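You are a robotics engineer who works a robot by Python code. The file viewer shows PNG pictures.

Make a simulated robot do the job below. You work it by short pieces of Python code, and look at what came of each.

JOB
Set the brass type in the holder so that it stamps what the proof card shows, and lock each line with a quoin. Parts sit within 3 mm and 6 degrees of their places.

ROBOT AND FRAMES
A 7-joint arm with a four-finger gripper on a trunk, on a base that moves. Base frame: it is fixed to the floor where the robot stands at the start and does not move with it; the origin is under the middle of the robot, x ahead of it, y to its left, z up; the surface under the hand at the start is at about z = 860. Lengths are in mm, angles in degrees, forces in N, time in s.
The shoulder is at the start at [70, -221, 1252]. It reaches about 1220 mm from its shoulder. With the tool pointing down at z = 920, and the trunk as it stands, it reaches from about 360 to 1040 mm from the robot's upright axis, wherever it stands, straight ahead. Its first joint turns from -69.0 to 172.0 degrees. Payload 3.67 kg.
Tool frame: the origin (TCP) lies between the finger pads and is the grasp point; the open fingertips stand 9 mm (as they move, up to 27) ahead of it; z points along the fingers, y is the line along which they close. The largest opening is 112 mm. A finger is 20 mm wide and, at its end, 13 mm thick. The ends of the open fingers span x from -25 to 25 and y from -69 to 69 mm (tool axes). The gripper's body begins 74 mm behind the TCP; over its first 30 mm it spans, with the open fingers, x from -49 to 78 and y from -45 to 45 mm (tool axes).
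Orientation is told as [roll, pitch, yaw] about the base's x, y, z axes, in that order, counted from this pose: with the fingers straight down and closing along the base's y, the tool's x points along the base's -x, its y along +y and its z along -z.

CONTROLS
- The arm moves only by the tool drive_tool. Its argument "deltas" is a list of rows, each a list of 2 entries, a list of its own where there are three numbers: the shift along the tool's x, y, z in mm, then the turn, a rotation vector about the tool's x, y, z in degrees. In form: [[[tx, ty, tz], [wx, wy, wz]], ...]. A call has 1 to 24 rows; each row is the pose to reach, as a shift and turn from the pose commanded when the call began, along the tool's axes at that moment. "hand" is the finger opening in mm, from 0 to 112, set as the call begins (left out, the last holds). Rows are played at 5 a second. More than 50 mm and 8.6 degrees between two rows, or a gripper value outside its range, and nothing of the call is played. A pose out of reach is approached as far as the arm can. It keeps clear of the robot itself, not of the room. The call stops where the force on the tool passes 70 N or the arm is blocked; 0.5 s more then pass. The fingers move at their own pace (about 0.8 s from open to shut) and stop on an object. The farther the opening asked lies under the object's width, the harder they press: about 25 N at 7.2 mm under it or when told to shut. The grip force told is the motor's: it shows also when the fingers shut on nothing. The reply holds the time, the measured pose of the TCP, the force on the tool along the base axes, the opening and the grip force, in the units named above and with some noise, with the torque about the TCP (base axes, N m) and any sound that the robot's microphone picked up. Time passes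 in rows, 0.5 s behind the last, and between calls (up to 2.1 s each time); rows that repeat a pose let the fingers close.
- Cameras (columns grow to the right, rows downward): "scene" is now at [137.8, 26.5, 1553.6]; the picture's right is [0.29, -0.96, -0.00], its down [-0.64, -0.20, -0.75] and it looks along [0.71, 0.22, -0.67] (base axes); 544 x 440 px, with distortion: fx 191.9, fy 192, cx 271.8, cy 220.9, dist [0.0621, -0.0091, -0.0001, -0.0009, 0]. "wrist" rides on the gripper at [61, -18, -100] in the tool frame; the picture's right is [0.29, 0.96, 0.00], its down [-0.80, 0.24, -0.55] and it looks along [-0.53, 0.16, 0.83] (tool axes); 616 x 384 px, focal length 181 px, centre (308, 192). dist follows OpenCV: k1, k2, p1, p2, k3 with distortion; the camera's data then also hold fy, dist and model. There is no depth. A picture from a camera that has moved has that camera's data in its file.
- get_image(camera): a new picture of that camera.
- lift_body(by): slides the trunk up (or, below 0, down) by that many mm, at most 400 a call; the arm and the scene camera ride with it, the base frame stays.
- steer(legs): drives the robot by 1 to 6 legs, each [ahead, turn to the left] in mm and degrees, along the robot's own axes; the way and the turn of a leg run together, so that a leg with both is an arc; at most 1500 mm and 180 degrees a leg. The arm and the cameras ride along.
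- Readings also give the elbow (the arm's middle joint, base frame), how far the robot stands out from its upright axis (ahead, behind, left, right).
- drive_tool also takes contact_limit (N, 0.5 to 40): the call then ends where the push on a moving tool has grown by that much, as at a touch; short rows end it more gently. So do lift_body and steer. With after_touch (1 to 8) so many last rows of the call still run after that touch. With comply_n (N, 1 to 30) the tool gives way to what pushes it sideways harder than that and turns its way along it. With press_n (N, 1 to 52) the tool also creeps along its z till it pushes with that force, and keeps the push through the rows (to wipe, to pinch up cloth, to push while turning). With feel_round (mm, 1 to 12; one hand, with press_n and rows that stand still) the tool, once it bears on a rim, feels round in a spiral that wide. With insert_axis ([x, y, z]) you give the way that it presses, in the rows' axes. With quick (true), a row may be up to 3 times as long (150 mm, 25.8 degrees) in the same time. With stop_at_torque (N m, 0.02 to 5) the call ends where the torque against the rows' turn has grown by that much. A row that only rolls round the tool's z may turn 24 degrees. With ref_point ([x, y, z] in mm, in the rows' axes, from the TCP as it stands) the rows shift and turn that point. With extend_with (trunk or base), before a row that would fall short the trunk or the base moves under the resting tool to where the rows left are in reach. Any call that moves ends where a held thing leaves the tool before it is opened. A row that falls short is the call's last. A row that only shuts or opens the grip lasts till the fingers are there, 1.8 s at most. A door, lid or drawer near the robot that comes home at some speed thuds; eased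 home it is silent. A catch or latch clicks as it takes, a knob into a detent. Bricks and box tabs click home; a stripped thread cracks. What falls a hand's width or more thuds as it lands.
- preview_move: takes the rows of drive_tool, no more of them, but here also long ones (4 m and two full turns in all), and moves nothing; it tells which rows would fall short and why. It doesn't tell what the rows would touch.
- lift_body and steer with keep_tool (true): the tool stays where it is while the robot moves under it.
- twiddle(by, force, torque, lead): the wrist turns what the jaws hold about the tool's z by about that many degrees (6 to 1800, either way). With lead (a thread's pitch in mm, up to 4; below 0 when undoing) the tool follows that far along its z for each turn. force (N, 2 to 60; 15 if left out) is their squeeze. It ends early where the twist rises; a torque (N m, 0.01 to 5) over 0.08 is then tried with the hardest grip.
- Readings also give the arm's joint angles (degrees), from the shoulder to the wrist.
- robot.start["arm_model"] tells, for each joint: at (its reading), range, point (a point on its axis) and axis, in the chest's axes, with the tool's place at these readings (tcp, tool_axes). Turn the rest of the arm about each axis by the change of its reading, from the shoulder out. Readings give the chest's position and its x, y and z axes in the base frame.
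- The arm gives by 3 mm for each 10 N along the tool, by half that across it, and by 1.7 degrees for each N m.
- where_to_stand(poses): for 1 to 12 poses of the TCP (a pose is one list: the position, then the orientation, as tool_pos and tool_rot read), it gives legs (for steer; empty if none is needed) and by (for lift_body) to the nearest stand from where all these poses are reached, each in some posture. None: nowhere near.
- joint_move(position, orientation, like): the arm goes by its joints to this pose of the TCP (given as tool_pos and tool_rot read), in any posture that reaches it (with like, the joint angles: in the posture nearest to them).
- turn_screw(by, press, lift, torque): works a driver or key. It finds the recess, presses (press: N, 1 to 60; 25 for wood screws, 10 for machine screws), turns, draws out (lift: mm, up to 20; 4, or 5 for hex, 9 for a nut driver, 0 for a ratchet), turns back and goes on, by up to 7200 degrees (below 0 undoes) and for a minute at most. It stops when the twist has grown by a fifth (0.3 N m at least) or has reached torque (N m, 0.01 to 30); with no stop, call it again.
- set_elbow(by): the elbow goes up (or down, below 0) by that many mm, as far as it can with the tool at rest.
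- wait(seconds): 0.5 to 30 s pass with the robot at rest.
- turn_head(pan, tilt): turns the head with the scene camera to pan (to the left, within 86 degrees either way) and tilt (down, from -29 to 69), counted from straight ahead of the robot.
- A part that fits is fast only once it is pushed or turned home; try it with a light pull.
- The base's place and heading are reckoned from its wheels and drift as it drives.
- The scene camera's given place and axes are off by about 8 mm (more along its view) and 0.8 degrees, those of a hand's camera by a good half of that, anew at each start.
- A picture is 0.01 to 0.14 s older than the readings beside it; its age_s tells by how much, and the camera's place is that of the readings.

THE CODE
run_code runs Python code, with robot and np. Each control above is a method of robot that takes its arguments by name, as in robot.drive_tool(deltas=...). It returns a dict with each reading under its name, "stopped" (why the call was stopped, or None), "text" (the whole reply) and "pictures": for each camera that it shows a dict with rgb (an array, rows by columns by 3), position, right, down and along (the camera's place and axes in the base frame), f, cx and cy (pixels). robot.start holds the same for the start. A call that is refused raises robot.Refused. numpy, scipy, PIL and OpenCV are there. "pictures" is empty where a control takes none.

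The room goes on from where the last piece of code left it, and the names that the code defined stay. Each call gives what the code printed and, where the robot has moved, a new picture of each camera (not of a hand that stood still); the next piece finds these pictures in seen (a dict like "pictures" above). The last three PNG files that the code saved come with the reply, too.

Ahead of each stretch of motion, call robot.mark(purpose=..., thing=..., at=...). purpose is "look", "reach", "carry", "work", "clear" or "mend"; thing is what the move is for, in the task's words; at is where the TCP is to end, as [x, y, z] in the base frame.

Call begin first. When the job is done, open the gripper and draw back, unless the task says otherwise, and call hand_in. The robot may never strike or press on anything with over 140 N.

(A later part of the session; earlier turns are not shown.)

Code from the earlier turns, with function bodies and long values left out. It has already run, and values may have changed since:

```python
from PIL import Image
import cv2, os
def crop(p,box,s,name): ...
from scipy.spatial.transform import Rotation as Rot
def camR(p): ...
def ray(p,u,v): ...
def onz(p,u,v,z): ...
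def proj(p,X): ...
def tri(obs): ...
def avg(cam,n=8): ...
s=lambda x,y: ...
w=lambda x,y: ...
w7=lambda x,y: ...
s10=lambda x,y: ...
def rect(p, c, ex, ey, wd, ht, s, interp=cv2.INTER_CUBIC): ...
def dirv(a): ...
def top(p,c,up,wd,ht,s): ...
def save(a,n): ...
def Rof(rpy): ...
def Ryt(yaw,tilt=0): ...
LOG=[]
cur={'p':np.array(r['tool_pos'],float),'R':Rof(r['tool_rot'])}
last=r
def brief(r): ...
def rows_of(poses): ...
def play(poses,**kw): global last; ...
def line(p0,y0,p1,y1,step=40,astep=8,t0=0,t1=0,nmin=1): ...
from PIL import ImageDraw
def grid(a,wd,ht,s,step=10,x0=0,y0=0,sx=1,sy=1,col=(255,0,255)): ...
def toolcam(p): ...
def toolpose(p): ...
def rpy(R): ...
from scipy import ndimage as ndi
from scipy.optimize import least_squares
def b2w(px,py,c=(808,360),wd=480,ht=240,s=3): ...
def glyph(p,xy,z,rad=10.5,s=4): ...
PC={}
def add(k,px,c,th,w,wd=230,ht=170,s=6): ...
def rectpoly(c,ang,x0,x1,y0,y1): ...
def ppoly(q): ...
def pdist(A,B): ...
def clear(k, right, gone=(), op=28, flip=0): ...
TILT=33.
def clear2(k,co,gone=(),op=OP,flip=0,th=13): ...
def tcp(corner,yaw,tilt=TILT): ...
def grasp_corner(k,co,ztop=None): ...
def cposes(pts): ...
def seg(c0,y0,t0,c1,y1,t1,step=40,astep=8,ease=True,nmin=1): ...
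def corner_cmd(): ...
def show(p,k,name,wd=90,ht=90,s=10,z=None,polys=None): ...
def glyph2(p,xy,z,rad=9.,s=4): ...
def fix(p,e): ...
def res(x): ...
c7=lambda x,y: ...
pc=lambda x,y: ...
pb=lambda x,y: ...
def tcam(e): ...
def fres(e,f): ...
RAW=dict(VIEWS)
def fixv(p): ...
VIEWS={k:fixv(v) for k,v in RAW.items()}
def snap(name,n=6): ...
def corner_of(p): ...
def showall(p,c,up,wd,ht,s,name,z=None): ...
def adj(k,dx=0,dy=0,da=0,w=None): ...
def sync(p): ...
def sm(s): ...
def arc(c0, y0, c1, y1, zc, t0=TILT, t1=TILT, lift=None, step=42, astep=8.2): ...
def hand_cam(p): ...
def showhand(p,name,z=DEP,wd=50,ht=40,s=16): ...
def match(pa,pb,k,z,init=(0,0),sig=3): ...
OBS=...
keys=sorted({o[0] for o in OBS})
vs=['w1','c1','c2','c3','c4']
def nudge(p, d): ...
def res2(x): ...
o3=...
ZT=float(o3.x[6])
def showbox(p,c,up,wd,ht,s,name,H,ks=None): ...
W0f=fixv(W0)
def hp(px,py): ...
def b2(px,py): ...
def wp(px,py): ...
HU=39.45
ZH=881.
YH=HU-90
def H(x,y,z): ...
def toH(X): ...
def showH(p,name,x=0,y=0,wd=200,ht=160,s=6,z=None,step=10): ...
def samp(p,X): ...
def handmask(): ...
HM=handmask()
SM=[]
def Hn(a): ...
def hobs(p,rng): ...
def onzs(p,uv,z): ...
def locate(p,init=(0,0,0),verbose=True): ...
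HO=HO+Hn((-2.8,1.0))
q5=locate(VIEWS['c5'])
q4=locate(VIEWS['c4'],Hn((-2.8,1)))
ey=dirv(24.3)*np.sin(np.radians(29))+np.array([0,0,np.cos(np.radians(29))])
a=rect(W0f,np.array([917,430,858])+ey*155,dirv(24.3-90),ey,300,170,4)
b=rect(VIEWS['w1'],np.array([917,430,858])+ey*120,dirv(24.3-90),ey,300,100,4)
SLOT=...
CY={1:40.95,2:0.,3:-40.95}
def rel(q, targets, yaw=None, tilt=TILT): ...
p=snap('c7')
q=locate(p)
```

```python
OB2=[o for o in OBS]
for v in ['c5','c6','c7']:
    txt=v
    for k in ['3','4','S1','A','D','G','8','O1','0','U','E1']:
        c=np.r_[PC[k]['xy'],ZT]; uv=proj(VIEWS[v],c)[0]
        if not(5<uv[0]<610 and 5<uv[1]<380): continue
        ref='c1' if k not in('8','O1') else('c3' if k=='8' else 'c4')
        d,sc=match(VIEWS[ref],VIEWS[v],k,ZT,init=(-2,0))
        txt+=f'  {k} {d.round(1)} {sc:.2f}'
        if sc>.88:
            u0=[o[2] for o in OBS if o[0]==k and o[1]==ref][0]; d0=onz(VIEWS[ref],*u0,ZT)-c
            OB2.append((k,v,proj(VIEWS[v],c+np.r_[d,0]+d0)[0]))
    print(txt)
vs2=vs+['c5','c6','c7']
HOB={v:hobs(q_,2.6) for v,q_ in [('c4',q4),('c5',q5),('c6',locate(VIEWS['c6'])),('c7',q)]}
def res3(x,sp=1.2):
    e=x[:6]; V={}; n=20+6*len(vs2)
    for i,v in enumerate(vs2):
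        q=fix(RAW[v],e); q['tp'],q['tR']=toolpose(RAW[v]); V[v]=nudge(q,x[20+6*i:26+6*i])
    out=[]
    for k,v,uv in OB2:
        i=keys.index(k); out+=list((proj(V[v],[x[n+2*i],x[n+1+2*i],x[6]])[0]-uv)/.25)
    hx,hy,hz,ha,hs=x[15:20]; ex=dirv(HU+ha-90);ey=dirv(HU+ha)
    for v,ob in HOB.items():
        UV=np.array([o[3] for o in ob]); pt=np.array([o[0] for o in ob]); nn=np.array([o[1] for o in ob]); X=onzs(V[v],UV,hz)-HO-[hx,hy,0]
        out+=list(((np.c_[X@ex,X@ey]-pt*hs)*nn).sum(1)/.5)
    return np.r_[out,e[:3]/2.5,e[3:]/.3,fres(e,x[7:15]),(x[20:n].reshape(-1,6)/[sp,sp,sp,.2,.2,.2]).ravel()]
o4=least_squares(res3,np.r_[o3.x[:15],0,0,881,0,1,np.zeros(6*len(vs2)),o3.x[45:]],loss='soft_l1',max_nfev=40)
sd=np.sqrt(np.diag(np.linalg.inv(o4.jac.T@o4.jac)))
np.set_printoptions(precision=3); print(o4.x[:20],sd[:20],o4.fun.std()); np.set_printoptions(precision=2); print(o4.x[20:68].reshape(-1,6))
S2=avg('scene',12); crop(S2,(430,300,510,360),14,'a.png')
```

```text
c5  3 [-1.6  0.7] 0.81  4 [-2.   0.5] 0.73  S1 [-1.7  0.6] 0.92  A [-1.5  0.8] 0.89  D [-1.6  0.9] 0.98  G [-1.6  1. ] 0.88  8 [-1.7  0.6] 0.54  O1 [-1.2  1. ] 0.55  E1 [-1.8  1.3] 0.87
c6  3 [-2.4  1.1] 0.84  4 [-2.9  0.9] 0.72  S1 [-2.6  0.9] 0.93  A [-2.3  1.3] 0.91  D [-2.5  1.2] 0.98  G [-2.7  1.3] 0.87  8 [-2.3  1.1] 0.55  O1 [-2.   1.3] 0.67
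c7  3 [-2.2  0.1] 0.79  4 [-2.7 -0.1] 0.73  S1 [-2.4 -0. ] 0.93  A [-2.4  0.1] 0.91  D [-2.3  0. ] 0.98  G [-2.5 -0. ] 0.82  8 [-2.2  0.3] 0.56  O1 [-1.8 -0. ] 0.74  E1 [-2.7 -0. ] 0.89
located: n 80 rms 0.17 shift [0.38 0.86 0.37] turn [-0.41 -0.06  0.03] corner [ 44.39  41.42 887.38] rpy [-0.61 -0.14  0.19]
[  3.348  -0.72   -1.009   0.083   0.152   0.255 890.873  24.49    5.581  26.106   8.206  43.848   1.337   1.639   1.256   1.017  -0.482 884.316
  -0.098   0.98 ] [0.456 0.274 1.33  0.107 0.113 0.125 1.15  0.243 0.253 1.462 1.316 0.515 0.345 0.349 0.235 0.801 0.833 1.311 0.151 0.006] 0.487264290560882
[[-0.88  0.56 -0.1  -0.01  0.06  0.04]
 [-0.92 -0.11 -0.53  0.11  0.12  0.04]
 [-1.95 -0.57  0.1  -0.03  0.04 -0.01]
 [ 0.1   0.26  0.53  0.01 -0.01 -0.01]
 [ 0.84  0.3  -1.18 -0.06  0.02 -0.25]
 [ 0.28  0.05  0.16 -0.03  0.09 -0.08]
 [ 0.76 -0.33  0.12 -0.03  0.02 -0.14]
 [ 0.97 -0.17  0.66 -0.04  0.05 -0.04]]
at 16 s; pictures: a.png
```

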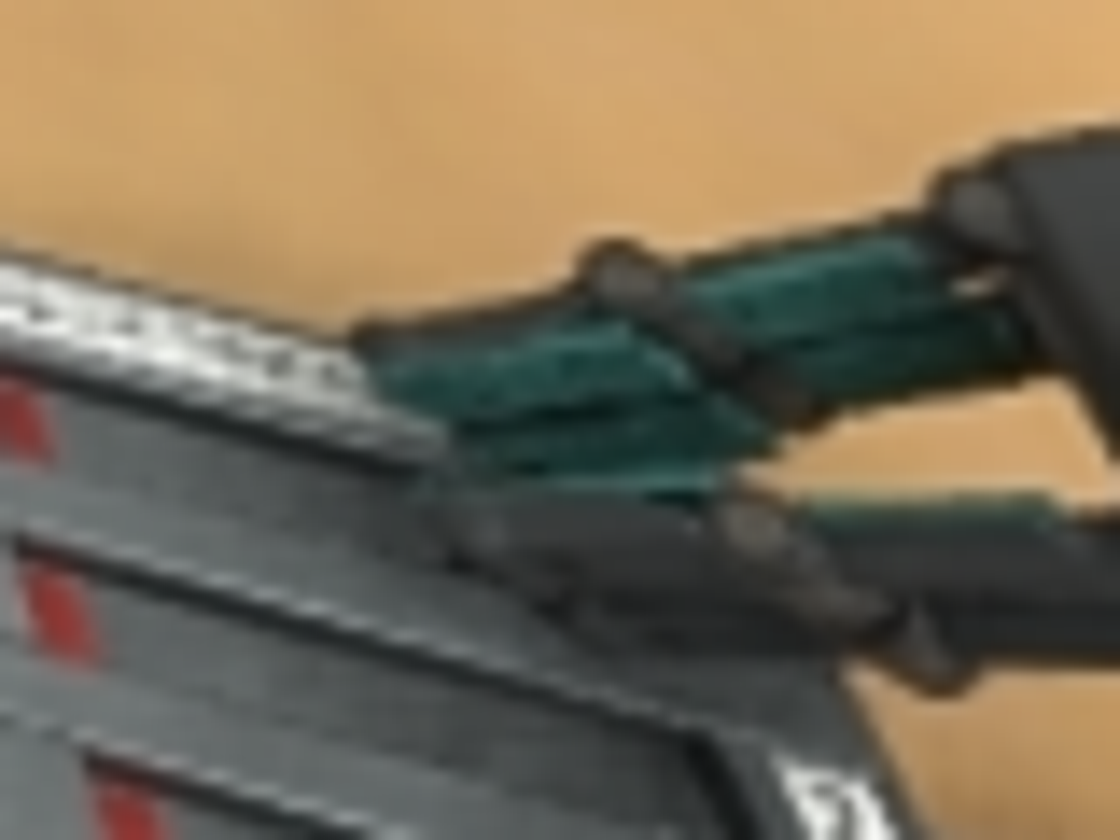

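```python
KS=.978; HO=HO+[o4.x[15],o4.x[16],0]; ZH=884.6; HU-=0.1; YH=HU-90
E=o4.x[:6].copy(); ZT=float(o4.x[6]); CN=np.array([-24.5,0,26.1])
for i,v in enumerate(vs2): VIEWS[v]=nudge(fixv(RAW[v]),o4.x[20+6*i:26+6*i])
for i,k in enumerate(keys): PC[k]['xy']=o4.x[68+2*i:70+2*i].copy()
SM=[((a[0]*KS,a[1]*KS),n,k) for a,n,k in SM]
SLOT={k:(x*KS,l) for k,(x,l) in SLOT.items()}; CY={l:y*KS for l,y in CY.items()}
p=fixv(RAW['c7']); q=locate(p); z=toH(corner_of(q)[0])[2]
r=play(rel(q,[H(44.5,40.1,z+1.2),H(46.3,40.1,z+1.0)]),contact_limit=4)
p=snap('c8'); q=locate(p); print(toH(corner_of(p)[0]),toH(corner_cmd()))
showH(q,'a.png',44,41,wd=70,ht=50,s=16,step=5,z=899)
```

```text
located: n 80 rms 0.15 shift [0.78 0.61 0.87] turn [-0.38 -0.04  0.11] corner [ 43.42  40.37 887.52] rpy [0.02 0.   0.1 ]
t 17.6 pos [792.0, -26.1, 921.6] rot [0.5, 33.1, -50.3] F [1.0, -0.5, -0.4] T [-0.01, -0.03, 0.01] grip 21.1 25.0 stopped stopped in row 2: the force on the tool changed by as much as was asked; the commanded pose now lies on the row's line, as far along as the tool got j [141.0, 34.7, -24.6, 114.6, 25.1, -41.0, 25.5]
    ["stopped in row 2: the force on the tool changed by as much as was asked; the commanded pose now lies on the row's line, as far along as the tool got"]
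located: n 79 rms 0.17 shift [ 0.98 -0.6   0.54] turn [-0.38 -0.21  0.07] corner [ 46.22  40.37 888.22] rpy [ 0.25 -0.23  0.46]
[ 44.88  40.03 887.63] [ 46.68  41.28 886.36]
at 18 s; pictures: scene, wrist, a.png
```

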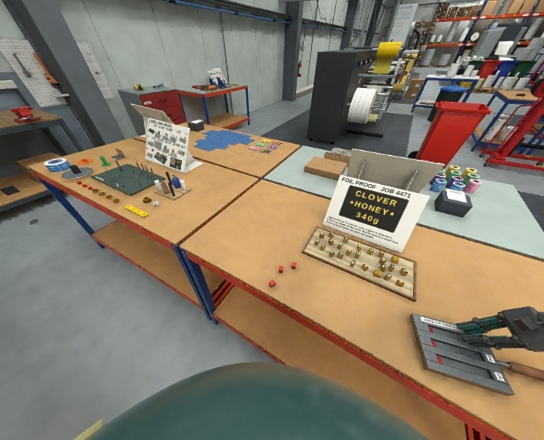

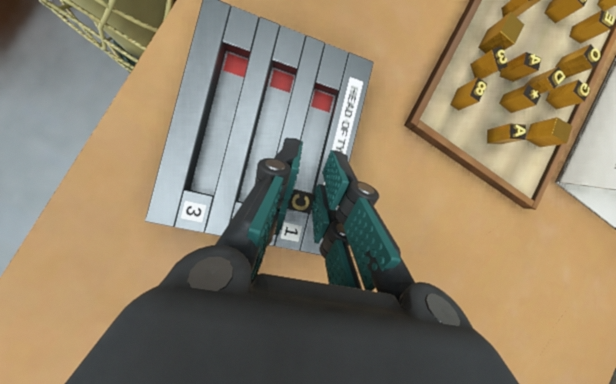

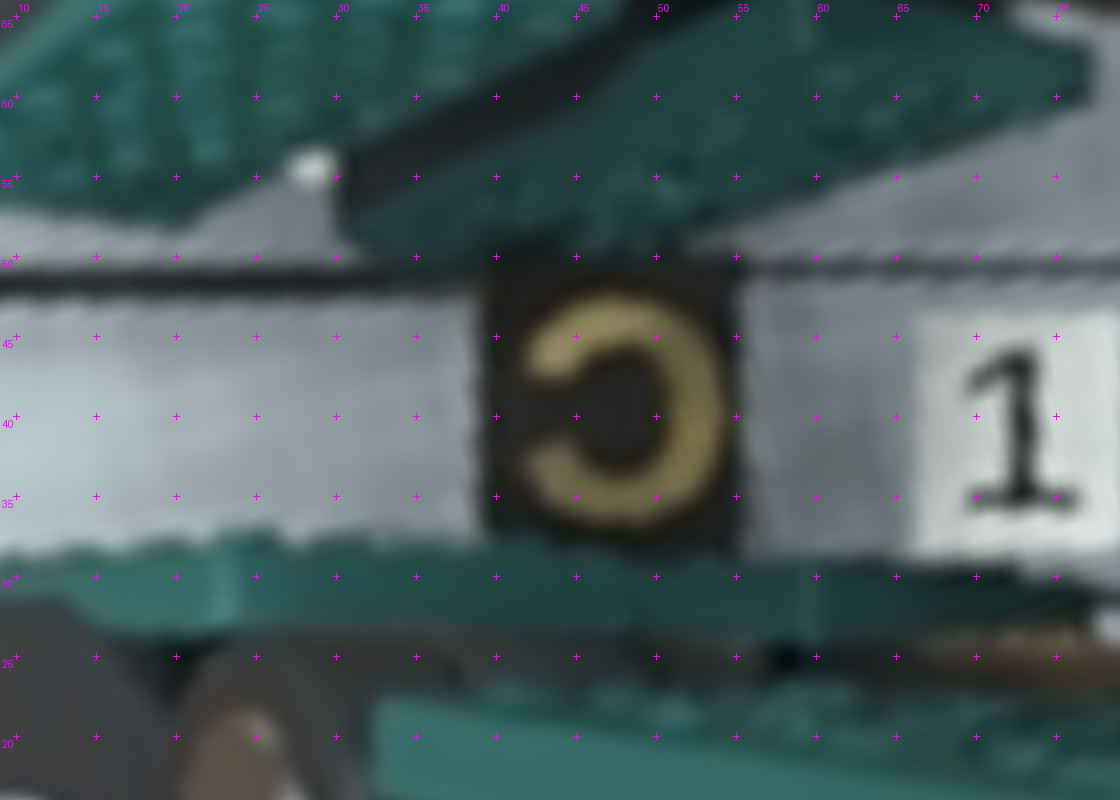

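```python
import re
def play(poses,**kw):
    global last
    p0=cur['p'].copy()
    r=robot.drive_tool(deltas=rows_of(poses),**kw); last=r; LOG.append({k:v for k,v in r.items() if k!='pictures'})
    if r['stopped'] is None and not any(k in kw for k in('press_n','comply_n')): cur['p'],cur['R']=np.array(poses[-1][0],float),poses[-1][1]
    else:
        m=re.search(r'row (\d+)',r['stopped'] or ''); cur['p']=np.array(r['tool_pos'],float)
        cur['R']=poses[int(m.group(1))-1][1] if m and 'force on the tool changed' in r['stopped'] and len(poses)<9 else Rof(r['tool_rot'])
    print('t',r['t'],'pos',r['tool_pos'],'F',r['wrist_force'],'T',r['wrist_torque'],'grip',r['grip_width'],r['grip_force'],'j',r['joint angles'],'\n   stopped:',(r['stopped'] or 'no')[:90])
    extra=[l for l in r['text'].split('\n') if not any(l.startswith(k) for k in ['t:','tool_','wrist_','grip_','joint','elbow','trunk','robot x','stands','chest','head','stopped in row'])]
    if extra: print('   ',extra)
    return r
def here(): return (cur['p'].copy(),cur['R'].copy())
sync(p); OP=27; DEP=11.
robot.mark(purpose="clear",thing="type C",at=(cur['p']+[0,0,28]).round().tolist())
c0=corner_cmd()
r=play([here()]+cposes([(c0+[0,0,8],YH,TILT),(c0+[0,0,28],YH,TILT)]),hand=OP)
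p=snap('c9'); q=locate(p)
showH(q,'a.png',44,41,wd=70,ht=50,s=16,step=5,z=899)
```

```text
t 18.9 pos [789.2, -24.5, 951.7] F [-0.1, 0.2, -0.4] T [0.0, 0.02, 0.02] grip 27.0 0.1 j [143.9, 32.4, -26.2, 115.8, 24.9, -42.8, 26.9] 
   stopped: no
located: n 81 rms 0.19 shift [0.33 1.25 1.06] turn [-0.38  0.03  0.06] corner [ 43.95  39.45 918.12] rpy [-0.18 -0.79  0.15]
at 19 s; pictures: scene, wrist, a.png
```

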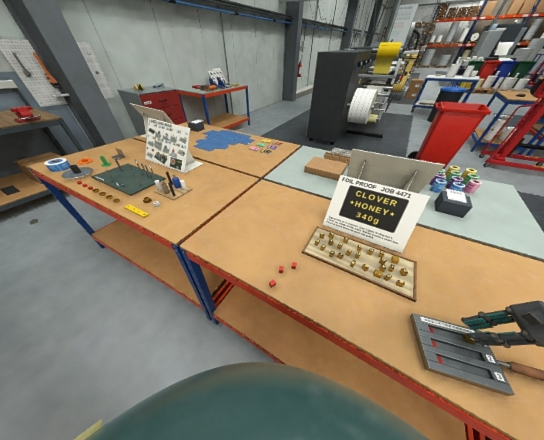

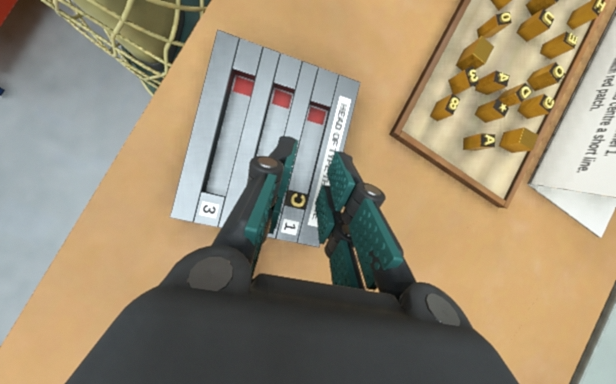

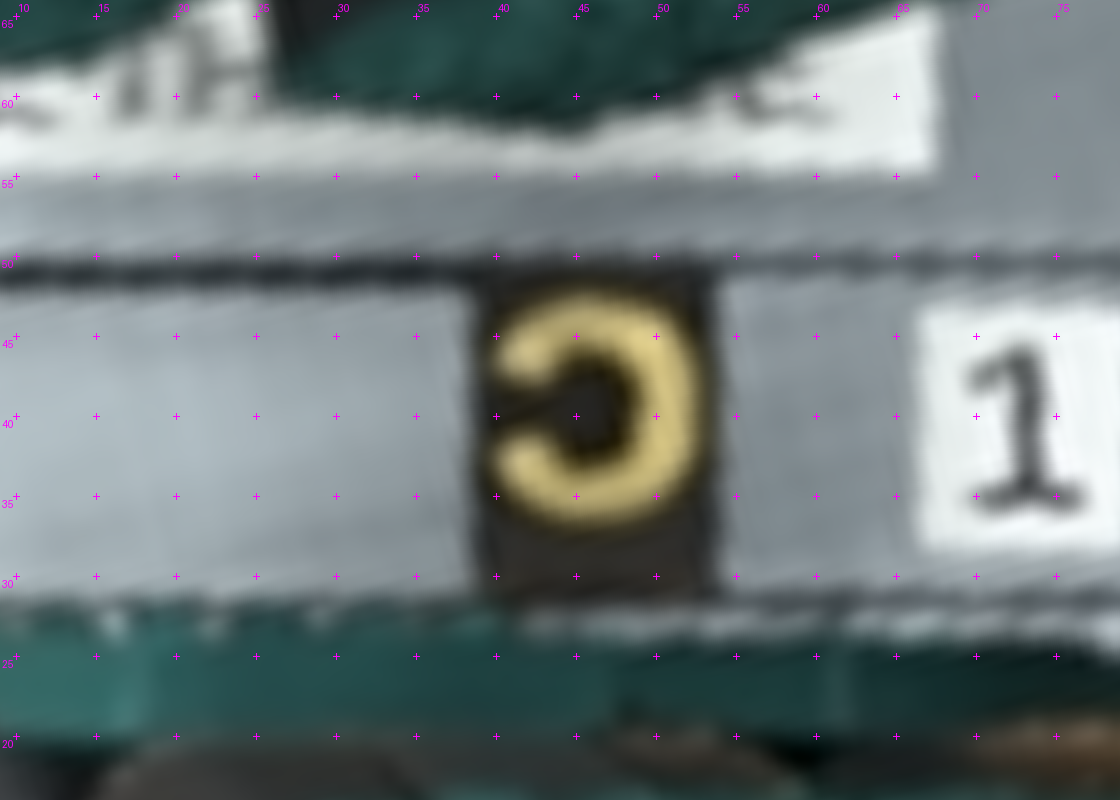

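```python
SET={'C':46.2}
def co_of(k): return PC[k].get('co',PC[k]['w']/2-DEP*np.tan(np.radians(TILT))-0.4)
def sweep(c0,y0,c1,y1,zc,lift=0,drop=0,t0=TILT,t1=TILT,step=46,astep=8.3):
    c0=np.array(c0,float);c1=np.array(c1,float); pts=[(c0+[0,0,lift*f],y0,t0) for f in(.3,1)] if lift else []
    a0=c0+[0,0,lift]; a1=c1+[0,0,drop]
    for n in range(3,40):
        s=np.arange(1,n+1)/n; u=.65*s+.35*sm(s); u[-1]=1
        out=[(a0+(a1-a0)*a+[0,0,max(0,zc-(a0[2]+a1[2])/2)*abs(np.sin(np.pi*a))**.7*(a<1)],y0+(y1-y0)*a,t0+(t1-t0)*a) for a in u]
        Q=cposes([(a0,y0,t0)]+out)
        if max(np.linalg.norm(a[0]-b[0]) for a,b in zip(Q,Q[1:]))<step and max(np.degrees(Rot.from_matrix(a[1].T@b[1]).magnitude()) for a,b in zip(Q,Q[1:]))<astep: break
    return pts+out+([(c1,y1,t1)] if drop else [])
def yaw_cmd(): return rpy(cur['R'])[2]
def fitpiece(p,k,z=None,bright=False):
    z=z or ZT; q=PC[k]; t=np.arange(-4,4.01,.1)
    for it in range(4):
        c=np.r_[q['xy'],z]; ex=dirv(q['phi']-90); ey=dirv(q['phi']); rng=t if it<2 else t[20:-20]
        def edge(P0,N,T):
            a,_=samp(p,P0+rng[:,None,None]*N+np.array([-.7,0,.7])[None,:,None]*T); a=a.mean(1)
            g=-(a[:,0]-a[:,2]) if bright else a[:,2]
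            d=ndi.gaussian_filter1d(g,4,order=1); return rng[np.argmax(d)]
        ys=[-7,-3,3,7.5]
        Rr=np.array([edge(c+ex*q['w']/2+ey*y,ex,ey) for y in ys]); Ll=np.array([edge(c-ex*q['w']/2+ey*y,-ex,ey) for y in ys])
        Tt=np.array([edge(c+ey*q['d']/2+ex*x,ey,ex) for x in(-q['w']/2+2.5,0,q['w']/2-2.5)])
        mid=(Rr-Ll)/2; sl=np.polyfit(ys,mid,1)
        adj(k,sl[1],np.median(Tt),float(np.clip(-np.degrees(sl[0]),-6,6)))
    return q['w']+np.median(Rr+Ll),Rr,Ll,Tt
def pick_view(k,name='a.png',**kw):
    p=snap('pre'+k); old=PC[k]['xy'].copy(); a0=PC[k]['phi']
    wm,Rr,Ll,Tt=fitpiece(p,k,**kw); q=PC[k]; cc,rr=corner_of(p); d=cc[:2]-q['xy']
    print(k,'moved',q['xy']-old,'turn %.1f'%(q['phi']-a0),'width seen %.1f'%wm,Rr,Ll,Tt,'| corner rel',np.array([d@dirv(q['phi']-90)[:2],d@dirv(q['phi'])[:2],cc[2]]),rr)
    show(p,k,name,wd=70,ht=60,s=11,z=kw.get('z')); return p
def go_pick(k,lift=0,zc=940,hand=None,release=False,up=13,ztop=None):
    q=PC[k]; g=grasp_corner(k,co_of(k),ztop); yw=q['phi']-90
    robot.mark(purpose="reach",thing=NAME(k),at=tcp(g,yw)[0].round().tolist())
    pts=sweep(corner_cmd(),yaw_cmd(),g+[0,0,DEP+up],yw,zc,lift=lift,drop=8)
    P_=cposes(pts); kw={} if hand is None else dict(hand=hand)
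    while P_: play(P_[:24],**kw); P_=P_[24:]; kw={}
def NAME(k): return {'S':'type star','B':'blank','Q':'quoin'}.get(k[0],'type '+k[0])
sync(p)
PC['L']['xy']+= [0,0]
go_pick('L'); p=pick_view('L')
```

```text
t 22.4 pos [795.2, 491.7, 935.1] F [-0.7, -0.3, 0.7] T [0.0, -0.02, 0.03] grip 27.0 0.2 j [112.8, -2.3, 7.6, 65.8, 16.6, -72.8, 34.8] 
   stopped: no
L moved [-0.18  2.09] turn 4.5 width seen 12.9 [0.2 0.7 0.7 0.1] [0.6 0.3 0.5 0.5] [-0.1 -0.1  0. ] | corner rel [  1.41  -1.41 901.  ] [-0.24 32.97  0.24]
at 22 s; pictures: scene, wrist, a.png
```

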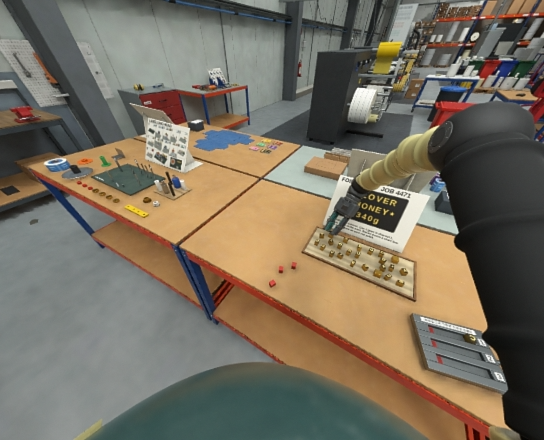

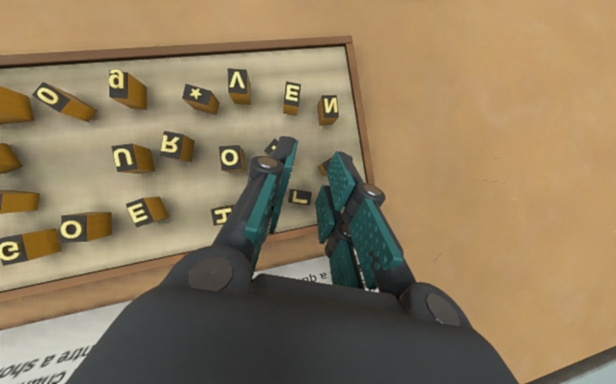

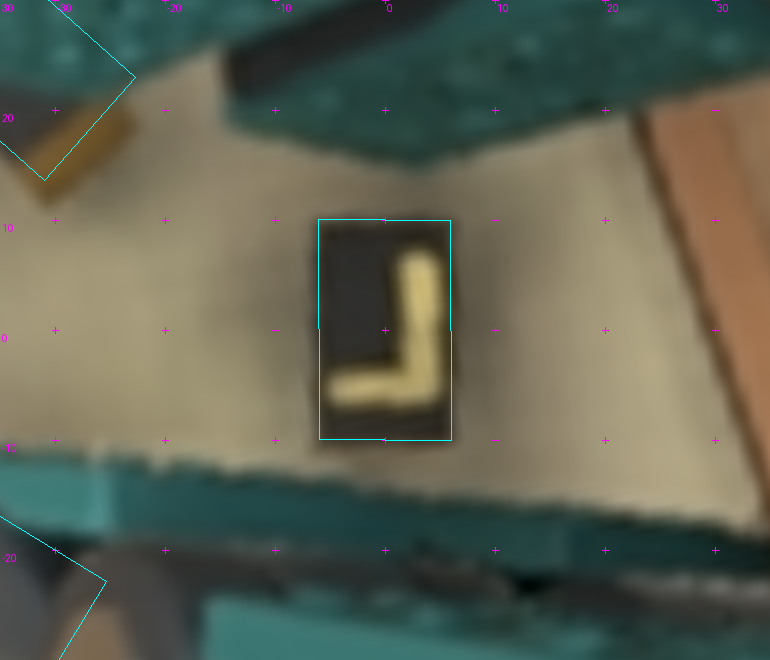

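```python
REF={k:'c1' for k in ['N','E2','V','S2','g','E1','U','G','D','4','S1','A','0','3']}
def nudge_fit(p,obs,sp=2.):
    UV=np.array([o[0] for o in obs]); XY=np.array([o[1] for o in obs])
    o=least_squares(lambda d:np.r_[((onzs(nudge(p,d),UV,ZT)[:,:2]-XY)/.25).ravel(),d[:3]/sp,d[3:]/.2],np.zeros(6),loss='soft_l1')
    return o.x,np.std(o.fun[:-6])*.25
def visible(p,k):
    uv=proj(p,np.c_[ppoly(PC[k]),[ZT]*4])
    return uv.min()>2 and uv[:,0].max()<613 and uv[:,1].max()<381 and not HM[uv[:,1].astype(int),uv[:,0].astype(int)].any()
def locate_tray(p):
    obs=[];used=[]
    for k,v in REF.items():
        if PC[k].get('gone') or not visible(p,k) or np.linalg.norm(PC[k]['xy']-p['position'][:2])>260: continue
        d,sc=match(VIEWS[v],p,k,ZT)
        if sc>.85: obs.append((proj(p,np.r_[PC[k]['xy']+d,ZT])[0],PC[k]['xy'].copy())); used.append(k)
    if len(obs)<2: print('tray: too few',used); return p
    d,rms=nudge_fit(p,obs); print('tray located by',used,'rms %.2f'%rms,d); return nudge(p,d)
q=locate_tray(p); VIEWS['preL']=q; print(corner_of(q),corner_cmd())
showall(q,[775,440],23.6,230,170,6,'a.png')
```

```text
tray located by ['N', 'E2', 'V', 'S2', 'E1', 'U', '0'] rms 0.19 [-0.52 -1.78 -1.82  0.04  0.1  -0.03]
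(array([800.76, 491.34, 899.17]), array([-0.19, 33.07,  0.23])) [798.45 492.27 903.87]
at 22 s; pictures: a.png
```

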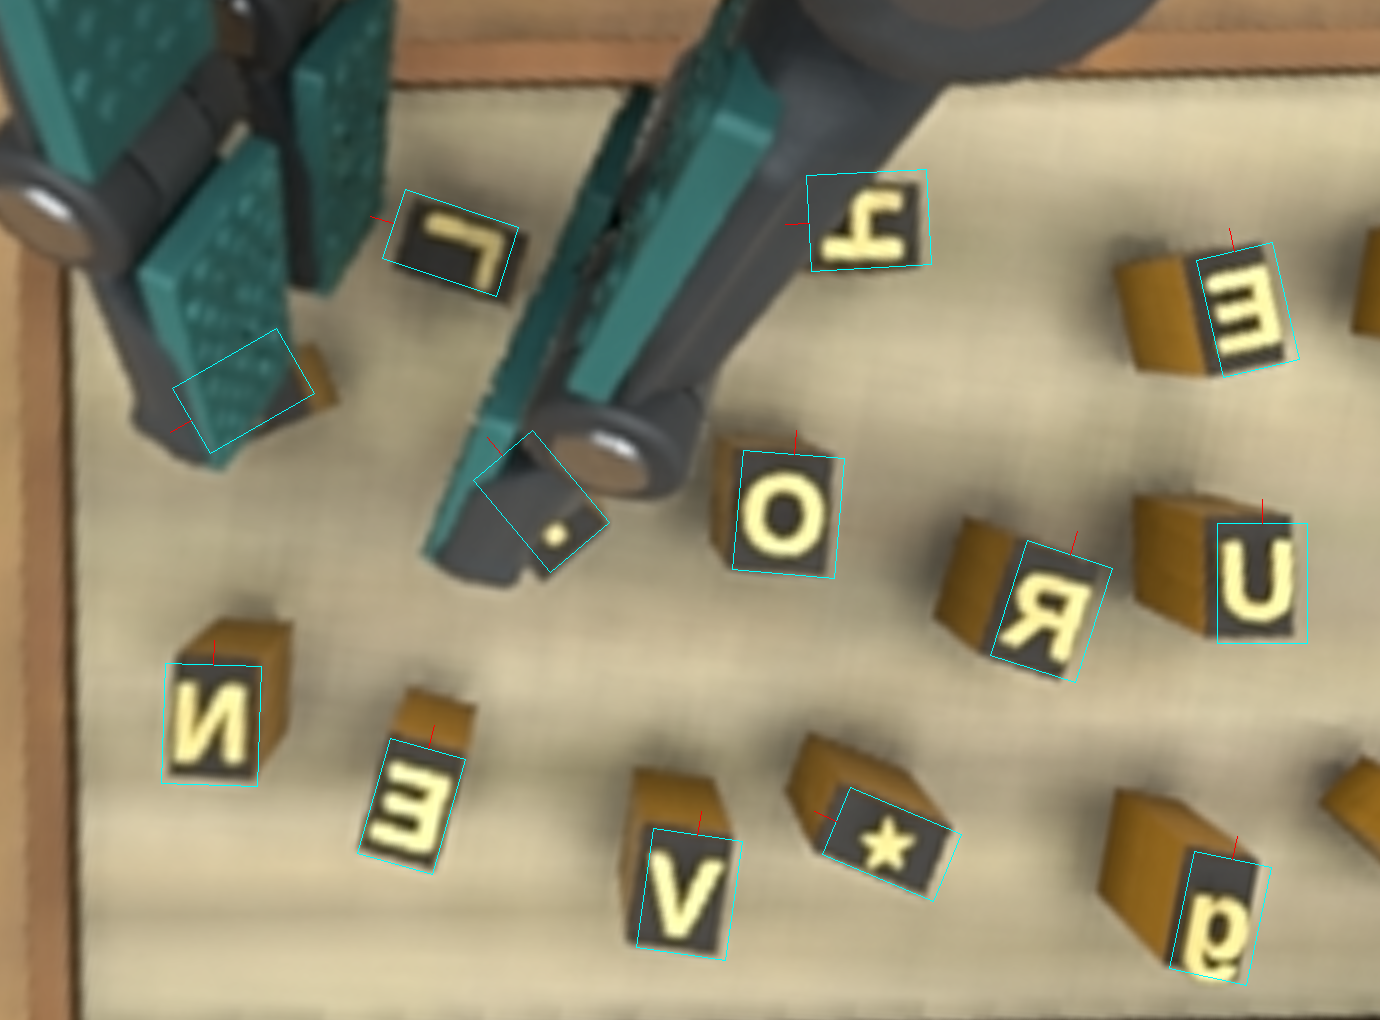

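```python
ZB=ZT-2.; DEP=11.5
def co_of(k): return PC[k].get('co',PC[k]['w']/2-(DEP-2)*np.tan(np.radians(TILT))-0.6)
PC['L']['w']=12.2; PC['L']['phi']-=0
print(fitpiece(q,'L',ZB)); adj('L',da=.5)
def descend(k,q,dy=0,ztop=None):
    g=grasp_corner(k,co_of(k),ztop)+dy*dirv(PC[k]['phi']); yw=PC[k]['phi']-90; cc,rr=corner_of(q)
    ywc=yaw_cmd()+(yw-rr[2]); h=cc[2]-g[2]
    return play(rel(q,[g+[0,0,h*.72],g+[0,0,h*.3],g+[0,0,1],g],yaw=ywc))
def seat_view(k,name='a.png',z=None,**kw):
    p=snap('at'+k); q=locate_tray(p); old=PC[k]['xy'].copy(); a0=PC[k]['phi']
    cc,rr=corner_of(q); d=cc[:2]-PC[k]['xy']
    print('corner rel',np.array([d@dirv(a0-90)[:2],d@dirv(a0)[:2],ZT-cc[2]]),'want',round(co_of(k),1),DEP,'yaw err %.1f'%(rr[2]-a0+90))
    showhand(p,name,z=DEP-2,wd=44,ht=36,s=15); return q
descend('L',q); q=seat_view('L')
```

```text
(np.float64(12.900000000000006), array([0.1, 0.6, 0.7, 0. ]), array([0.5, 0.2, 0.4, 0.3]), array([ 0. , -0.1,  0. ]))
t 23.5 pos [792.7, 492.3, 916.8] F [0.4, -0.2, 1.1] T [-0.01, 0.01, 0.03] grip 27.0 0.0 j [110.6, -3.0, 7.7, 63.6, 14.3, -74.2, 31.6] 
   stopped: no
tray located by ['N', 'E2', 'S2'] rms 0.15 [ 0.64 -0.68  0.14 -0.03 -0.02  0.02]
corner rel [-0.19  0.17  9.65] want -0.7 11.5 yaw err -0.1
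at 24 s; pictures: scene, wrist, a.png
```

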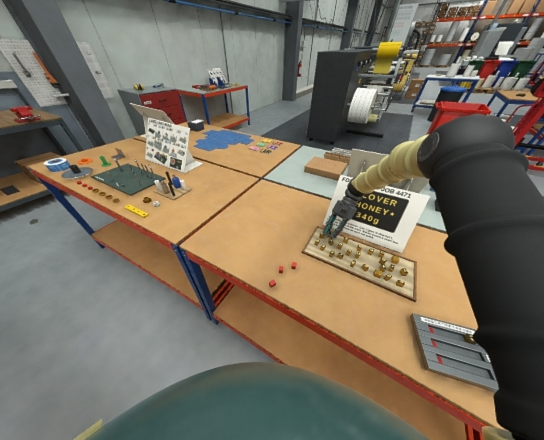

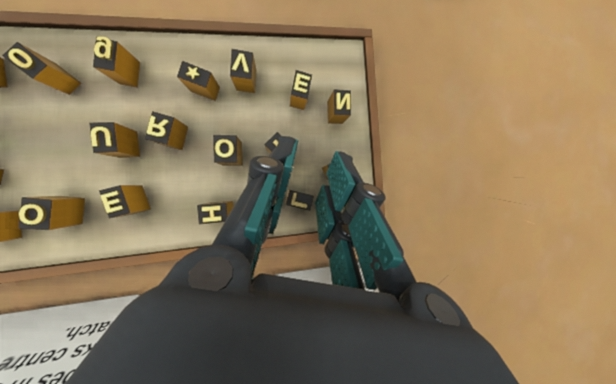

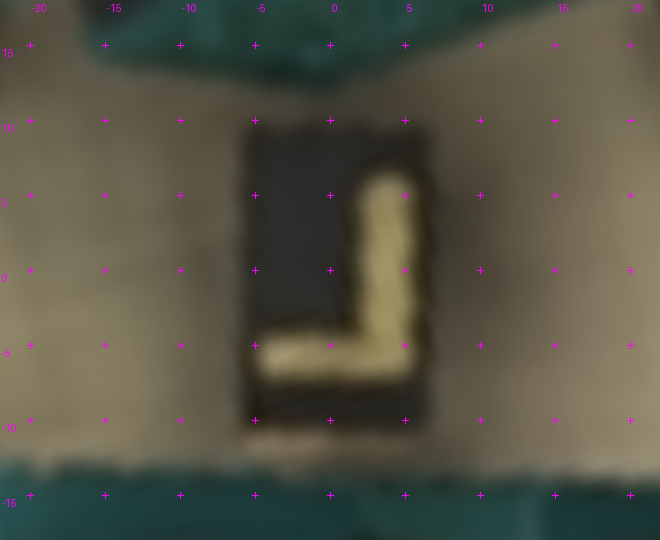

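```python
def learn(name):
    p=VIEWS[name]
    for k in PC:
        if k[0] in'BQ' or PC[k].get('gone') or not visible(p,k): continue
        def cost(v): 
            d=VIEWS[v]['position']-np.r_[PC[k]['xy'],ZT]; return np.linalg.norm(d)+.5*np.linalg.norm(d[:2])
        if k not in REF or cost(name)<cost(REF[k])-20: REF[k]=name
learn('preL'); print(REF)
q=locate_tray(VIEWS['atL']); print(ZT-corner_of(q)[0][2])
```

```text
{'N': 'preL', 'E2': 'preL', 'V': 'preL', 'S2': 'preL', 'g': 'c1', 'E1': 'preL', 'U': 'c1', 'G': 'c1', 'D': 'c1', '4': 'c1', 'S1': 'c1', 'A': 'c1', '0': 'c1', '3': 'c1', 'O2': 'preL', 'R': 'preL', 'O1': 'preL'}
tray located by ['N', 'E2', 'V', 'S2', 'E1', 'O2', 'R', 'O1'] rms 0.02 [ 0.26 -0.61 -0.58  0.02  0.02  0.08]
10.372702006948089
at 24 s; pictures: none, as the robot has not moved
```

```python
SLOT.update({'L':(31.6,1),'O1':(16.3,1),'V':(-0.1,1),'E2':(-14.8,1),'R':(-29.4,1)})
HELD={}
def carry(k,q,back=5,zc=945,hand=13,ztop=None,zpre=905):
    cc,_=corner_of(q); HELD['dep']=(ztop or ZT)-cc[2]; HELD['x']=-co_of(k)
    x,l=SLOT[k]; tgt=H(x-HELD['x']-back,CY[l],zpre)
    robot.mark(purpose="carry",thing=NAME(k),at=tcp(H(x-HELD['x'],CY[l],888),YH)[0].round().tolist())
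    pts=sweep(corner_cmd(),yaw_cmd(),tgt,YH,zc,lift=34,drop=16)
    P_=[here()]+cposes(pts); kw=dict(hand=hand)
    while P_: play(P_[:24],**kw); P_=P_[24:]; kw={}
    PC[k]['gone']=True
def place_view(k,tag,name='a.png'):
    p=snap(tag+k); q=locate(p); x,l=SLOT[k]
    a=grid(rect(hand_cam(p),[0,0,HELD['dep']-2],[1,0,0],[0,1,0],36,36,15),36,36,15,step=5)
    b=grid(top(q,H(x+4,CY[l],ZH+12),HU,54,36,15),54,36,15,step=5,x0=round(x+4,2),y0=CY[l])
    save(np.hstack([a,b]),name); return q
carry('L',q); q=place_view('L','over')
```

```text
t 27.7 pos [779.9, -12.3, 938.2] F [-0.1, -0.8, 0.2] T [0.01, -0.01, -0.01] grip 20.9 24.3 j [142.5, 33.1, -24.1, 116.4, 24.9, -40.9, 27.6] 
   stopped: no
located: n 77 rms 0.17 shift [0.69 1.31 0.77] turn [-0.45  0.11  0.07] corner [ 29.    40.64 903.36] rpy [-0.81 -0.24 -0.23]
at 28 s; pictures: scene, wrist, a.png
```

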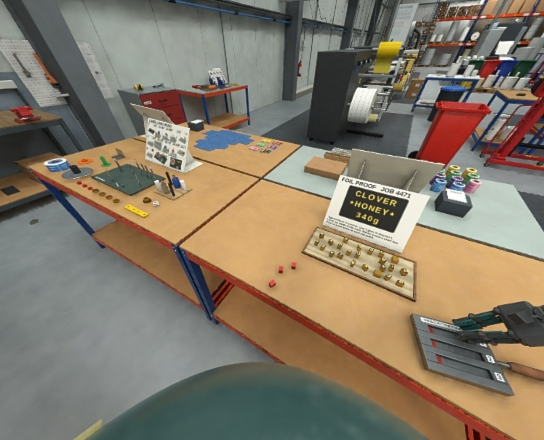

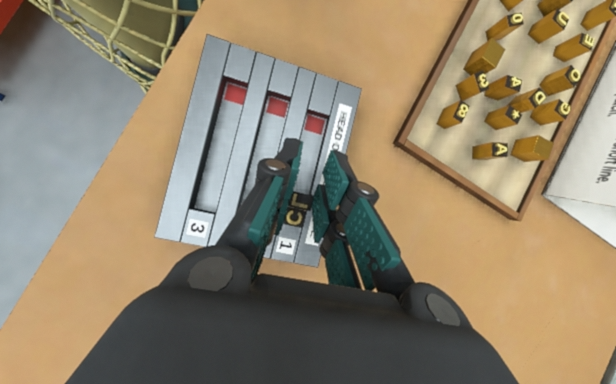

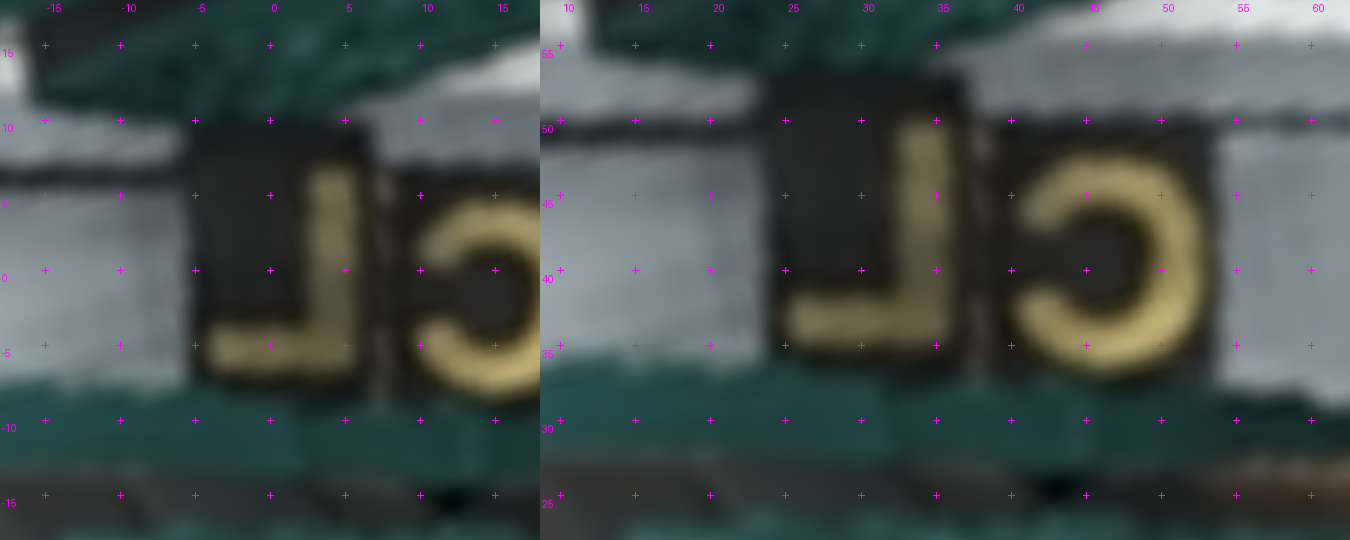

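```python
ZF=877.5  # channel floor, first guess
def insert(k,q,hx,hy=0,off=1.6,lim=3.5):
    HELD['x']=hx; x,l=SLOT[k]; x-=hx; y=CY[l]-hy; zs=ZF+22-HELD['dep']
    yw=yaw_cmd()-np.clip(corner_of(q)[1][2]-YH,-1,1)*.6
    return play(rel(q,[H(x-off,y,zs+10),H(x-off,y,zs+5),H(x-.4,y,zs+2.5),H(x,y,zs+1),H(x,y,zs-.5),H(x,y,zs-2)],yaw=yw),contact_limit=lim)
insert('L',q,0.5); q=place_view('L','in'); print('floor est',toH(corner_of(q)[0])[2]-22+HELD['dep'])
```

```text
t 29.2 pos [782.0, -13.5, 921.4] F [0.5, -0.7, -0.5] T [0.03, 0.02, -0.03] grip 20.9 24.1 j [140.7, 34.2, -23.2, 115.8, 25.0, -39.9, 27.1] 
   stopped: no
located: n 77 rms 0.14 shift [ 0.29 -0.02  0.49] turn [-0.37  0.06  0.1 ] corner [ 29.64  40.59 887.96] rpy [-0.77 -0.25 -0.2 ]
floor est 876.3365441004356
at 29 s; pictures: scene, wrist, a.png
```

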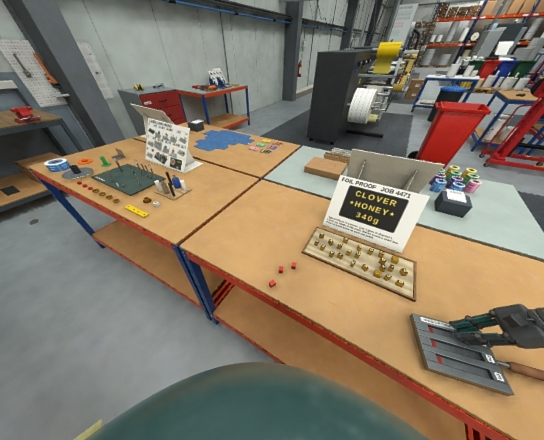

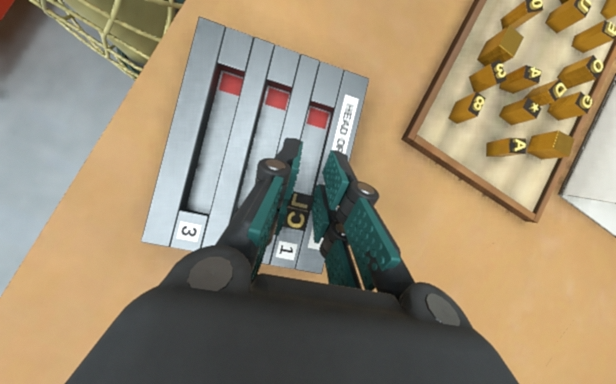

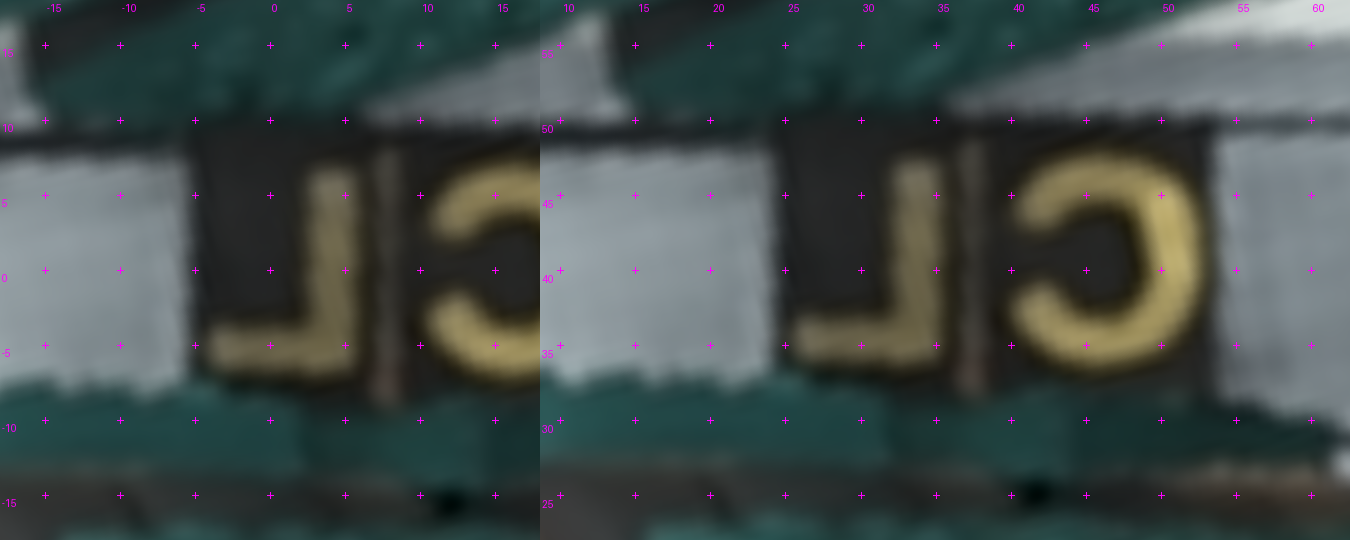

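```python
def slide(k,q,dz=0,lim=3.5):
    x,l=SLOT[k]; c=toH(corner_of(q)[0]); t=np.array([x-HELD['x'],CY[l],c[2]+dz])
    return play(rel(q,[H(*((c+t)/2)),H(*t)]),contact_limit=lim)
slide('L',q); q=place_view('L','set')
```

```text
t 30.0 pos [781.2, -13.4, 922.4] F [0.5, 1.0, 0.4] T [0.1, -0.06, 0.01] grip 20.9 24.3 j [140.9, 34.4, -23.3, 115.8, 24.9, -39.8, 26.8] 
   stopped: no
located: n 77 rms 0.15 shift [ 0.74  0.37 -0.11] turn [-0.42 -0.02 -0.02] corner [ 30.65  40.29 887.68] rpy [-0.63 -0.13 -0.13]
at 30 s; pictures: scene, wrist, a.png
```

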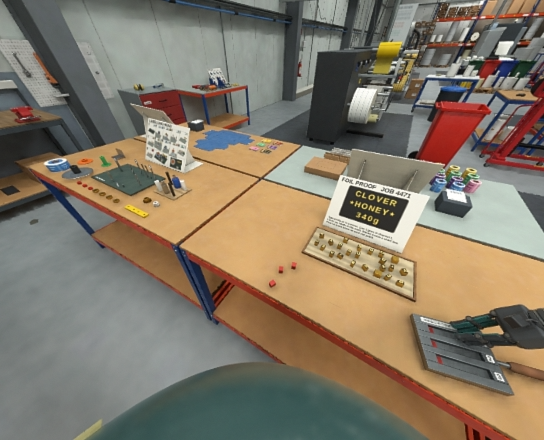

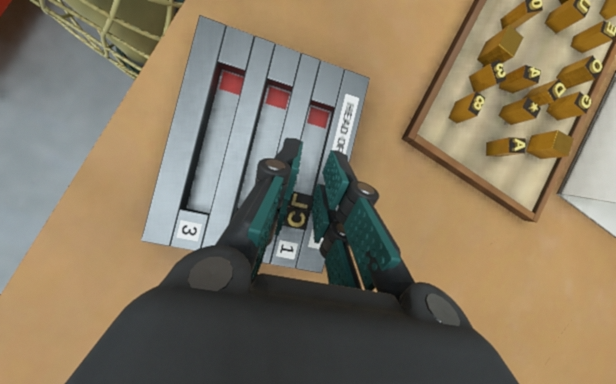

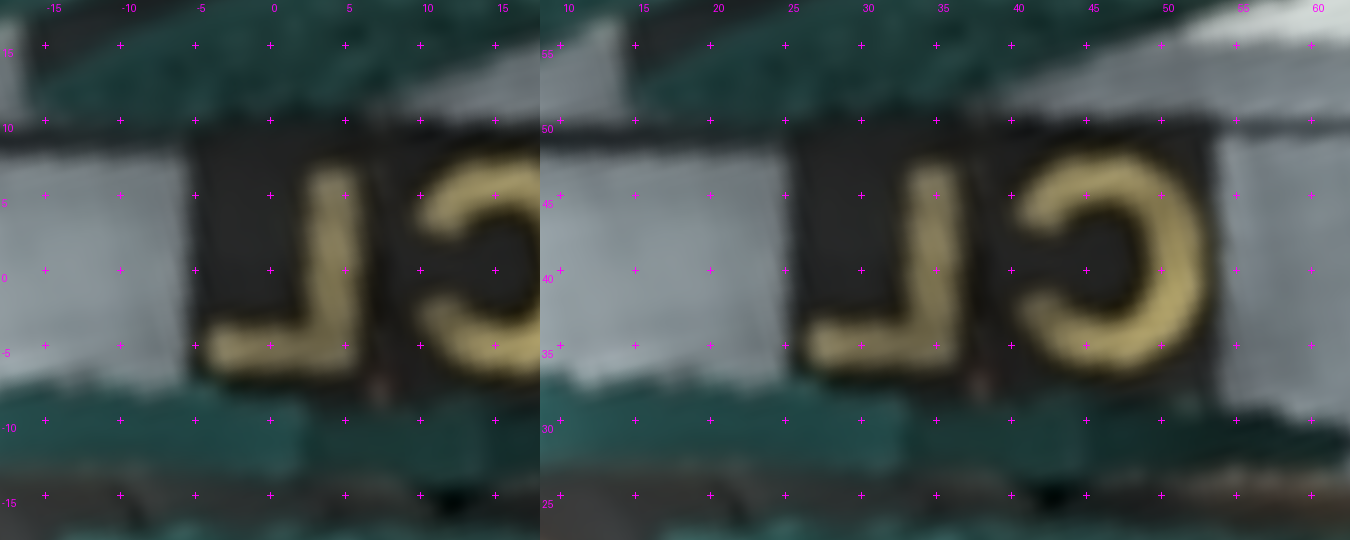

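```python
def release(k,name='c.png',up=26):
    robot.mark(purpose="clear",thing=NAME(k),at=(cur['p']+[0,0,up]).round().tolist())
    c0=corner_cmd(); yw=yaw_cmd()
    play([here()]+cposes([(c0+[0,0,7],yw,TILT),(c0+[0,0,up],yw,TILT)]),hand=OP)
    q=locate(snap('left'+k)); VIEWS['left'+k]=q; x,l=SLOT[k]
    showH(q,name,round(x+10),CY[l],wd=80,ht=32,s=11,step=5,z=ZH+12); return q
def pick_view(k,name='a.png',z=None,**kw):
    p=snap('pre'+k); q=locate_tray(p); VIEWS['pre'+k]=q; old=PC[k]['xy'].copy(); a0=PC[k]['phi']
    wm,Rr,Ll,Tt=fitpiece(q,k,z=z or ZB,**kw); o=PC[k]; cc,rr=corner_of(q); d=cc[:2]-o['xy']
    print(k,'moved',o['xy']-old,'turn %.1f'%(o['phi']-a0),'width seen %.1f'%wm,Rr,Ll,Tt,'| corner rel',np.array([d@dirv(o['phi']-90)[:2],d@dirv(o['phi'])[:2],cc[2]]),'vs cmd',cc-corner_cmd())
    show(q,k,name,wd=70,ht=60,s=9,z=z or ZB)
    ok=np.linalg.norm(o['xy']-old)<4 and abs(o['phi']-a0)<8 and abs(wm-o['w'])<1.8 and max(np.ptp(Rr),np.ptp(Ll),np.ptp(Tt))<1.6
    if q is not p: learn('pre'+k)
    return q,ok
def descend(k,q,dy=0,ztop=None):
    g=grasp_corner(k,co_of(k),ztop)+dy*dirv(PC[k]['phi'])-[0,0,.8]; yw=PC[k]['phi']-90; cc,rr=corner_of(q)
    ywc=yaw_cmd()+(yw-rr[2]); h=cc[2]-g[2]
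    return play(rel(q,[g+[0,0,h*.72],g+[0,0,h*.3],g+[0,0,1],g],yaw=ywc))
def gone(): return [j for j in PC if PC[j].get('gone')]
def fetch(k,dy=0,**kw):
    go_pick(k,up=15); q,ok=pick_view(k,**kw); cl=clear2(k,co_of(k),gone(),op=OP); print('fit ok',ok,'clearance',cl)
    if ok and cl[0]>1.5: descend(k,q,dy); q=seat_view(k,'b.png')
    return q
DEP=11.
PC['O1']['w']=16.3; PC['O2']['w']=16.3; PC['V']['w']=14.6; PC['E1']['w']=PC['E2']['w']=12.4; PC['R']['w']=14.2; PC['N']['w']=15; PC['H']['w']=15
release('L'); q=fetch('O1')
```

```text
t 31.4 pos [782.5, -14.5, 947.1] F [-0.1, -0.6, -0.3] T [0.0, -0.02, -0.02] grip 26.9 0.1 j [143.6, 32.7, -24.8, 116.6, 24.8, -41.7, 27.8] 
   stopped: no
located: n 77 rms 0.18 shift [-0.5  -0.33  1.47] turn [-0.35  0.03 -0.05] corner [ 30.58  39.62 914.18] rpy [-0.58 -0.18 -0.16]
t 34.0 pos [869.5, 330.2, 935.8] F [-0.9, -0.4, -0.2] T [0.01, -0.02, 0.03] grip 26.9 0.1 j [127.2, 14.2, -0.6, 98.4, 49.9, -32.6, 55.9] 
   stopped: no
tray located by ['S2', 'g', 'U', '0', 'O2', 'R'] rms 0.07 [ 0.23  0.89 -1.68 -0.02  0.01 -0.06]
O1 moved [-4.48  3.12] turn -2.8 width seen 16.4 [-0.1 -0.1  0.1  0.2] [ 0.1  0.1  0.1 -0.1] [ 0.2  0.  -0.1] | corner rel [  5.65   5.37 900.82] vs cmd [ 1.55  0.45 -5.05]
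fit ok False clearance (18.9, 'E1')
at 34 s; pictures: scene, wrist, c.png, a.png
```

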